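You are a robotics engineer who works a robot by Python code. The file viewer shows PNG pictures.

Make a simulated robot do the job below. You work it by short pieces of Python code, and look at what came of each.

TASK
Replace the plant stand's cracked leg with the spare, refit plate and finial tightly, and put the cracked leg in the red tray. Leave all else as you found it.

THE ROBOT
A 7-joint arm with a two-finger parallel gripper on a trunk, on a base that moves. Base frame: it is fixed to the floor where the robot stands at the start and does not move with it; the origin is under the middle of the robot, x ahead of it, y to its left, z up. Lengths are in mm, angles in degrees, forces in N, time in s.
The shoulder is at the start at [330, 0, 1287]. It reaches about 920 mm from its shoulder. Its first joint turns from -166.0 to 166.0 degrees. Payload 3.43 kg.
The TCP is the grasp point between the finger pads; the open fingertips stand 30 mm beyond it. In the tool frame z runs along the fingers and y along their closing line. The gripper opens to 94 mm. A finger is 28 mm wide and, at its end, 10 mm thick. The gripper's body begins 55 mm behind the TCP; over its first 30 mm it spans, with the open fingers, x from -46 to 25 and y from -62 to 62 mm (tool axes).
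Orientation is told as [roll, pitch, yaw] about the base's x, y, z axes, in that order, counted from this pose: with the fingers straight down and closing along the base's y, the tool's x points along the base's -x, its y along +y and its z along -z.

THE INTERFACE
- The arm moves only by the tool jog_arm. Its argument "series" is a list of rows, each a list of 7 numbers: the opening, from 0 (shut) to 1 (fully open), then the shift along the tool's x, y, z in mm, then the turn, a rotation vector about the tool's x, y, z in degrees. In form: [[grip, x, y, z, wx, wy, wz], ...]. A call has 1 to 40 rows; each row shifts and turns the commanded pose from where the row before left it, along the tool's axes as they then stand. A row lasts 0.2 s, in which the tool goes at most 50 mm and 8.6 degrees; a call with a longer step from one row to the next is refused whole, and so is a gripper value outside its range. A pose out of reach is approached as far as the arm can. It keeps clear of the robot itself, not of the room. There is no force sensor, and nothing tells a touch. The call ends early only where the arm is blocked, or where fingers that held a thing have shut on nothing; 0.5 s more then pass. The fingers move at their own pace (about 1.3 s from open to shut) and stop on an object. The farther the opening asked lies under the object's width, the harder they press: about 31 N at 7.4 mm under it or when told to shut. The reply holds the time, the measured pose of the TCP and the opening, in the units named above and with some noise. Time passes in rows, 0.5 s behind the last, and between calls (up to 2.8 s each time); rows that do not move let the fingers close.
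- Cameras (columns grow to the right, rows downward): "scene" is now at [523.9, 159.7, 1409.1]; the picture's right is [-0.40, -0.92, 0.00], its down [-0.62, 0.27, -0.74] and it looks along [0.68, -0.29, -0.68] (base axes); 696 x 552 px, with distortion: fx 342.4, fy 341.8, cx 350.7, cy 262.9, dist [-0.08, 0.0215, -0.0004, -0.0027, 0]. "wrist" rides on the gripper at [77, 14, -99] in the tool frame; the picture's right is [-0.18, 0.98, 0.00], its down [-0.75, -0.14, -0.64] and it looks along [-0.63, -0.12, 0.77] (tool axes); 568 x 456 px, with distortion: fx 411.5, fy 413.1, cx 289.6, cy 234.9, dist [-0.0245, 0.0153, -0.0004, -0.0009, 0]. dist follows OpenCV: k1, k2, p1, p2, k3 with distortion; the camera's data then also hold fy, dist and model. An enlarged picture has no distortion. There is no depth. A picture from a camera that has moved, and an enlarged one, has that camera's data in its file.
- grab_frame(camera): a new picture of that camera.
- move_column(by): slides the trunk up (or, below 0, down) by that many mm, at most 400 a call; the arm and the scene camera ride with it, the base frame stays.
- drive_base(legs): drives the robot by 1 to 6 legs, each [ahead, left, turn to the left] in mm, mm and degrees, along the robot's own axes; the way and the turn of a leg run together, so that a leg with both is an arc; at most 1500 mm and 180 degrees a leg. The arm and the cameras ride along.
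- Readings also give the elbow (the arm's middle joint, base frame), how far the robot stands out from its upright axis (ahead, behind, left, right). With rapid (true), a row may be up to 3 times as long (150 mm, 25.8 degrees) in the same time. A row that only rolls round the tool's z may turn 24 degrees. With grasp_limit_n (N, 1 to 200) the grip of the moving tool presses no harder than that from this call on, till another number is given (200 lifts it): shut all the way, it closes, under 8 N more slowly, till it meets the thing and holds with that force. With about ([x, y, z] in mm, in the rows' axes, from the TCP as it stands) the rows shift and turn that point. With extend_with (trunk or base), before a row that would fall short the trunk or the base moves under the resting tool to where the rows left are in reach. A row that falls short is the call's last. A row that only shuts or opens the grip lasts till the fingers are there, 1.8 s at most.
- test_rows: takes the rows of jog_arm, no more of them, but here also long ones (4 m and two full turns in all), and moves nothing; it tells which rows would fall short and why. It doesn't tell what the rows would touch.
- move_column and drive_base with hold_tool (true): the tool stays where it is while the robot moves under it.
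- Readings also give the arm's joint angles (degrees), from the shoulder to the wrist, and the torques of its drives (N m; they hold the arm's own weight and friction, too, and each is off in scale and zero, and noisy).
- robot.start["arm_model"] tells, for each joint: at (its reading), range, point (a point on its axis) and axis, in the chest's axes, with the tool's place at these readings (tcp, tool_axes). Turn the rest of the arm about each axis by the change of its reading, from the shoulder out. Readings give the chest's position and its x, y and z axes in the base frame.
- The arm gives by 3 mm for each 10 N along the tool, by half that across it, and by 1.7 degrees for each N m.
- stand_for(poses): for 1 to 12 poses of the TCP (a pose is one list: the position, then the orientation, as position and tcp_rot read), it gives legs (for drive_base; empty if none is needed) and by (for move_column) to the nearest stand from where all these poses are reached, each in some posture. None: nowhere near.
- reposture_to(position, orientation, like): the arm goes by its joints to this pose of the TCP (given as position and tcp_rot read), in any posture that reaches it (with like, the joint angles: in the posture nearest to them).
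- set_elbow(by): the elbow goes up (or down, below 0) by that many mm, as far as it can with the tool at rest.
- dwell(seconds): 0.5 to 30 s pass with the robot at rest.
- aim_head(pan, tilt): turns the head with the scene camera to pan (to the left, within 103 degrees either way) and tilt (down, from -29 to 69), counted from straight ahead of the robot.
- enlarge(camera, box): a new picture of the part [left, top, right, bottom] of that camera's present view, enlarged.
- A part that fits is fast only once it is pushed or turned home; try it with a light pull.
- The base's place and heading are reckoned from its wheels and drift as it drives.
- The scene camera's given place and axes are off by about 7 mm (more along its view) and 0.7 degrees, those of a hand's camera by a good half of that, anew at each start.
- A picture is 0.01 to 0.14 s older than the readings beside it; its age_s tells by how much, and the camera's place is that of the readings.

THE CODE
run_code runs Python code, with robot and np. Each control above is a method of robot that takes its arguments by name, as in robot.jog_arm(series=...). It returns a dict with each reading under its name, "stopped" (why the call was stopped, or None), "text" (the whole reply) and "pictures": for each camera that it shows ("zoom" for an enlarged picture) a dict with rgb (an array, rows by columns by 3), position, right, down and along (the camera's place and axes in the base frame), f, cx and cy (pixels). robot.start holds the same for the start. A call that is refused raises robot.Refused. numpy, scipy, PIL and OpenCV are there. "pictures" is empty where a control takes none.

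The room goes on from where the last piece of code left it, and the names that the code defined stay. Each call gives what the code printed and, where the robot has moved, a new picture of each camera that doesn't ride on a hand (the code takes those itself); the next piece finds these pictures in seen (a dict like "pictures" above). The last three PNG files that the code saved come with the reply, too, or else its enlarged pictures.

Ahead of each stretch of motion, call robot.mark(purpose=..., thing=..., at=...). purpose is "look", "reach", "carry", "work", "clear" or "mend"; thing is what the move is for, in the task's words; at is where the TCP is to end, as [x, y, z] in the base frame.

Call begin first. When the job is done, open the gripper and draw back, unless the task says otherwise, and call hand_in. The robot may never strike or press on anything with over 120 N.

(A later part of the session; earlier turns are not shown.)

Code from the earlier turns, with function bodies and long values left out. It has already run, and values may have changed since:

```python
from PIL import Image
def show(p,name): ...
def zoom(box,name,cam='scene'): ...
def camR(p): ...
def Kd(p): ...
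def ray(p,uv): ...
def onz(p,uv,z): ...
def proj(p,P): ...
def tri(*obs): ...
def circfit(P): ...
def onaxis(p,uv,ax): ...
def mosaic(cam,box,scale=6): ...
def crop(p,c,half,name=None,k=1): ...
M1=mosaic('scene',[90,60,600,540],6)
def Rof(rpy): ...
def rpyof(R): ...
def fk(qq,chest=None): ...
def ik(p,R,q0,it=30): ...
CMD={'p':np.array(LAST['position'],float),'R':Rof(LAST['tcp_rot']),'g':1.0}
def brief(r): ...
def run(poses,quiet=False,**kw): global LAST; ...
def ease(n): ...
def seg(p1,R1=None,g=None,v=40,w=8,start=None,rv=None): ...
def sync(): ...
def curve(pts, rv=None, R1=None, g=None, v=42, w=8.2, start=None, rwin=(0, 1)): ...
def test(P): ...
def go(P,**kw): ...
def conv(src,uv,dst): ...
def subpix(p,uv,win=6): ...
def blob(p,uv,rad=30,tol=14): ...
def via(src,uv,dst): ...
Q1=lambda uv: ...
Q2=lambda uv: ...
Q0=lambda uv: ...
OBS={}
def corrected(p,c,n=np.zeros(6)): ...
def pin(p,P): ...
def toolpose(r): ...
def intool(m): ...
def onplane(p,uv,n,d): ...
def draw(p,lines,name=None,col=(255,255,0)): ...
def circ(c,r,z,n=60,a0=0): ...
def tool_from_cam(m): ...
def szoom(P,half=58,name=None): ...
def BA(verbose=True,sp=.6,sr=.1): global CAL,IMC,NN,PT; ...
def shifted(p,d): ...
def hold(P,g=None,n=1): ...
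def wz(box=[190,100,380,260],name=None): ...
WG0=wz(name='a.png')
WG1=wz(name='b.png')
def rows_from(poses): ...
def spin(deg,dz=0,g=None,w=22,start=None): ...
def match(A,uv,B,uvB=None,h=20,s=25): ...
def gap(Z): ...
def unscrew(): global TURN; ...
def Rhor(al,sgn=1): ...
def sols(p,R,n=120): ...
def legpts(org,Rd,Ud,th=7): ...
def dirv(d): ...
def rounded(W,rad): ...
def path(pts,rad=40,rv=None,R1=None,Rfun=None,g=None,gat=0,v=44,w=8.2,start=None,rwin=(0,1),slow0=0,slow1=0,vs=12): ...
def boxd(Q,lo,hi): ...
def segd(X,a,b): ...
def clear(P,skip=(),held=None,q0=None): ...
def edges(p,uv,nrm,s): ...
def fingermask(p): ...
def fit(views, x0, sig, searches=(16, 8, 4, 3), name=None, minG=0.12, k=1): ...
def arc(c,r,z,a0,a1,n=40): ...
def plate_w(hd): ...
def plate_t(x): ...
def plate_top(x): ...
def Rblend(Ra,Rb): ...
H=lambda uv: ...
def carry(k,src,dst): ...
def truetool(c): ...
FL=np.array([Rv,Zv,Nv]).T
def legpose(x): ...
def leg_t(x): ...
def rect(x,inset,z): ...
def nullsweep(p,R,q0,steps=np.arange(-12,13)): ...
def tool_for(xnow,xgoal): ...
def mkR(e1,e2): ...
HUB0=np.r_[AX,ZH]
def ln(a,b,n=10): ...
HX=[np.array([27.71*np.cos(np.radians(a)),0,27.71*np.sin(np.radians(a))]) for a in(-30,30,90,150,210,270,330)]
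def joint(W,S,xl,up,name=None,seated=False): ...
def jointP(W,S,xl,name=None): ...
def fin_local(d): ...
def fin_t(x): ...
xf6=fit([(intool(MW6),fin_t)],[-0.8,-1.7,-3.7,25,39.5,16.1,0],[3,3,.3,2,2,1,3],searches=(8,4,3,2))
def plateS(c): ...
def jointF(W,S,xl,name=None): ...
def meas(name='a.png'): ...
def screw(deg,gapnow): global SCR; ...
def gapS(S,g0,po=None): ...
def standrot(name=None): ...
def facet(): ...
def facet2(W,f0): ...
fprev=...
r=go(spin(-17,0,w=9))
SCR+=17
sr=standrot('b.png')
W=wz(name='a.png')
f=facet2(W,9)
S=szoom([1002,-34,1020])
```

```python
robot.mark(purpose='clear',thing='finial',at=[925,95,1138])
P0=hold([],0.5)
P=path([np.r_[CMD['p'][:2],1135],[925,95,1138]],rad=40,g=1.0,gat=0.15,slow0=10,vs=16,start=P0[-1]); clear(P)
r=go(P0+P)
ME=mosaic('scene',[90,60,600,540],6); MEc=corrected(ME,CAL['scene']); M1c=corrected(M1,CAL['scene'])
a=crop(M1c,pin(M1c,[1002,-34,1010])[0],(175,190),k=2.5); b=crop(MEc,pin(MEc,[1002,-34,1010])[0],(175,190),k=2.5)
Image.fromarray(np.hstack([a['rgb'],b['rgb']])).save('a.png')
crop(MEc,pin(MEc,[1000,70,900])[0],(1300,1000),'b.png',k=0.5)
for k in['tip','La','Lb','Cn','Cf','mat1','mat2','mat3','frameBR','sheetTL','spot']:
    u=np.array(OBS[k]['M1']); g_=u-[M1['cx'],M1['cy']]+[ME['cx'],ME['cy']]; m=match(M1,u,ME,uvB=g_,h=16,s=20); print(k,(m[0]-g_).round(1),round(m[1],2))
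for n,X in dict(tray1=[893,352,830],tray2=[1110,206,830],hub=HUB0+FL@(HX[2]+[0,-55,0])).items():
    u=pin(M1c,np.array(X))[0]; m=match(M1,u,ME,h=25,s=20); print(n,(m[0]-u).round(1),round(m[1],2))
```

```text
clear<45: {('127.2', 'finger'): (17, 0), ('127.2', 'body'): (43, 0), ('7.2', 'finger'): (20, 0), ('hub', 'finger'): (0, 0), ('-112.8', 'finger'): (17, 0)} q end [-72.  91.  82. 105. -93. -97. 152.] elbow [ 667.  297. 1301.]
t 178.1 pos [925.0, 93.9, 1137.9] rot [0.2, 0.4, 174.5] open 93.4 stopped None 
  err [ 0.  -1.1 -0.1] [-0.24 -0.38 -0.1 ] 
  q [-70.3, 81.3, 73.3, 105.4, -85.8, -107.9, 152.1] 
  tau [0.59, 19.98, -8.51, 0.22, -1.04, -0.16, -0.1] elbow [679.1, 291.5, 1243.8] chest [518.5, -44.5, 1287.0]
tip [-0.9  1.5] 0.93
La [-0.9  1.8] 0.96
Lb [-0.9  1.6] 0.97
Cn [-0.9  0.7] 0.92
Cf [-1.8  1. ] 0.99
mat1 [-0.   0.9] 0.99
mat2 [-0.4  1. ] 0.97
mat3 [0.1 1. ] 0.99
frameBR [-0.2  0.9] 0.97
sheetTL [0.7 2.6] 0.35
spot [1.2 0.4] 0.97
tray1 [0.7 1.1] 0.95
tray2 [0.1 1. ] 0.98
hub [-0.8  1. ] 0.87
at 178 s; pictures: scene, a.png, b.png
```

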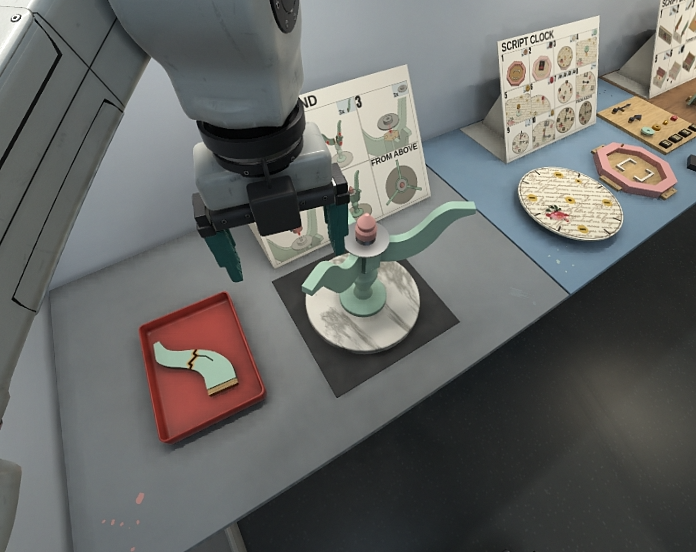

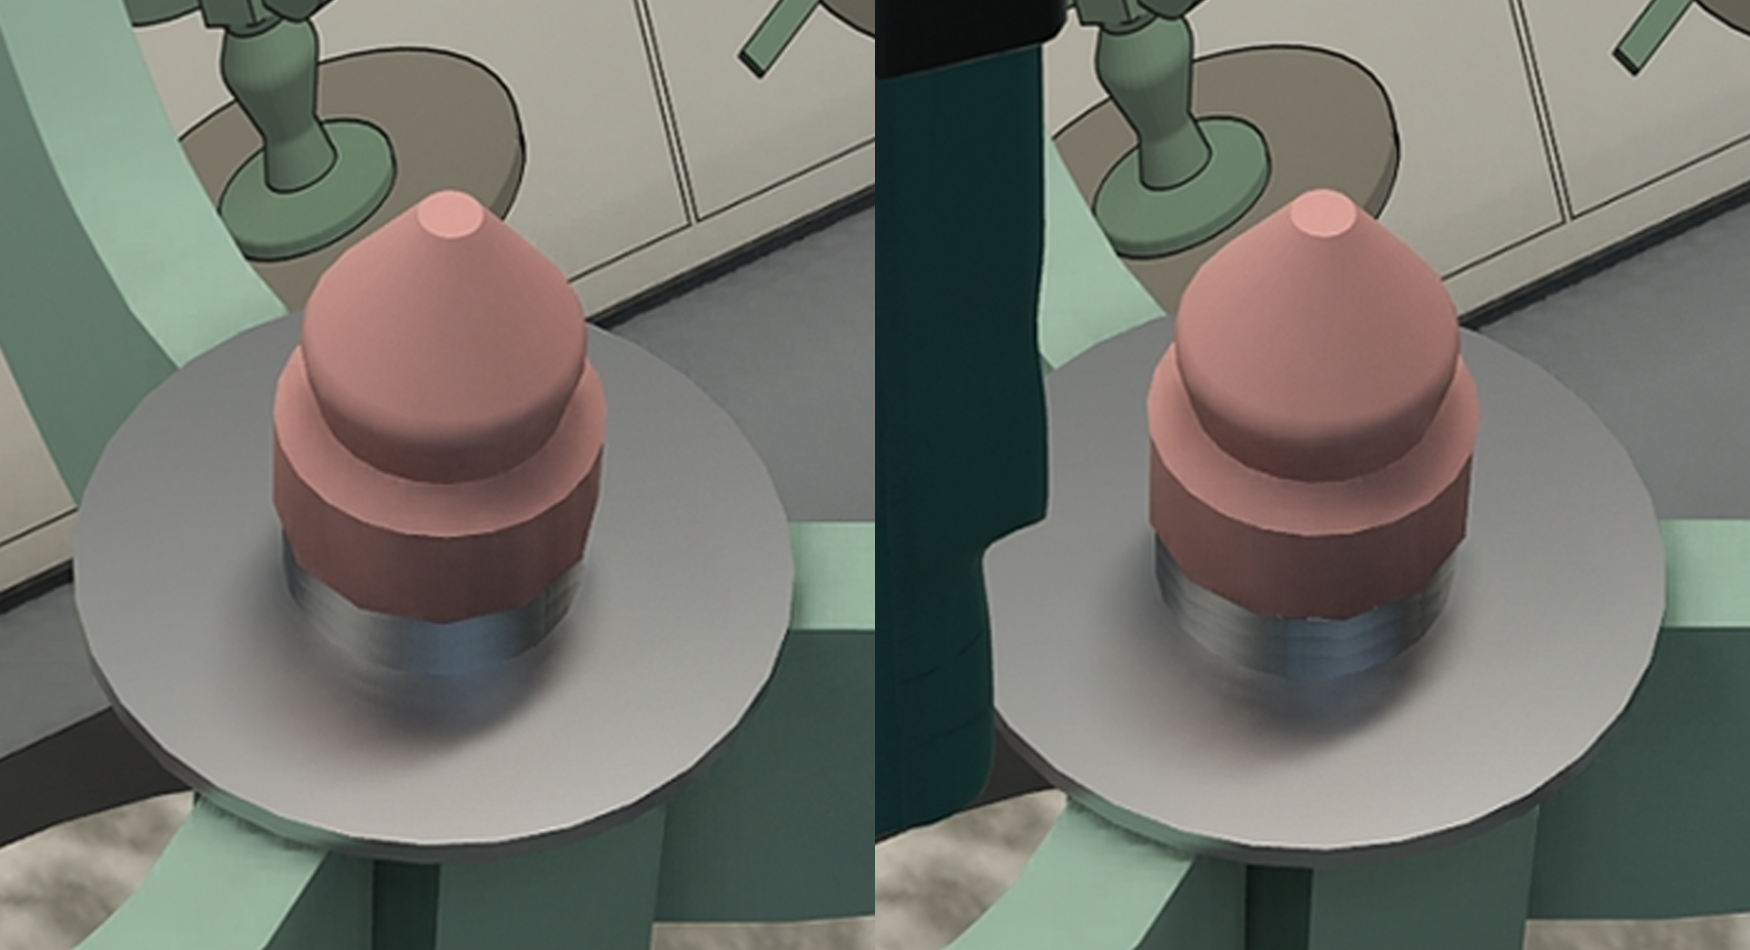

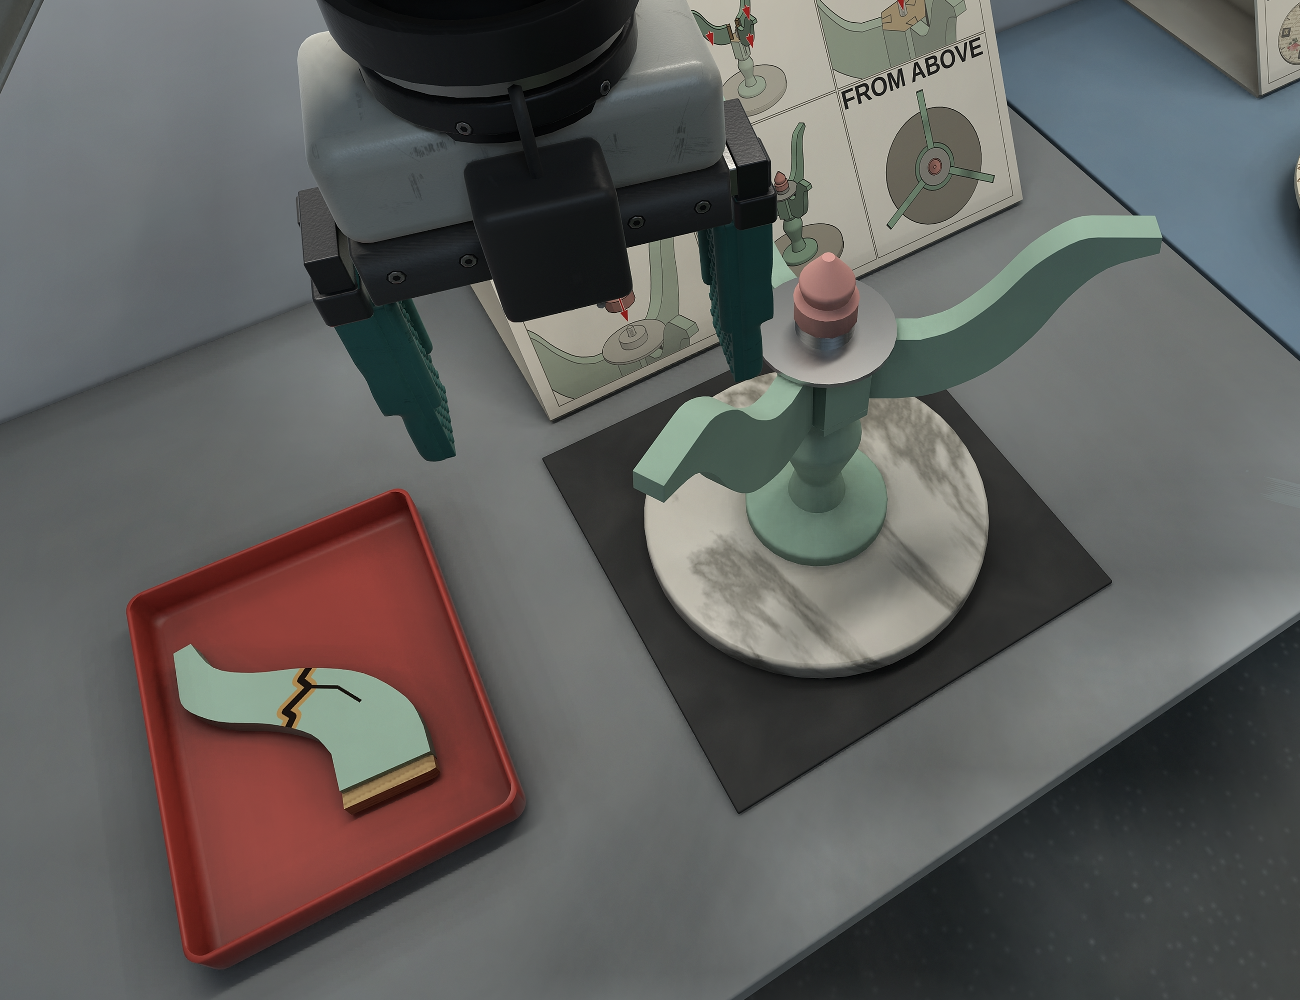

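Request:
hand_in()

```text
Handed in.
```

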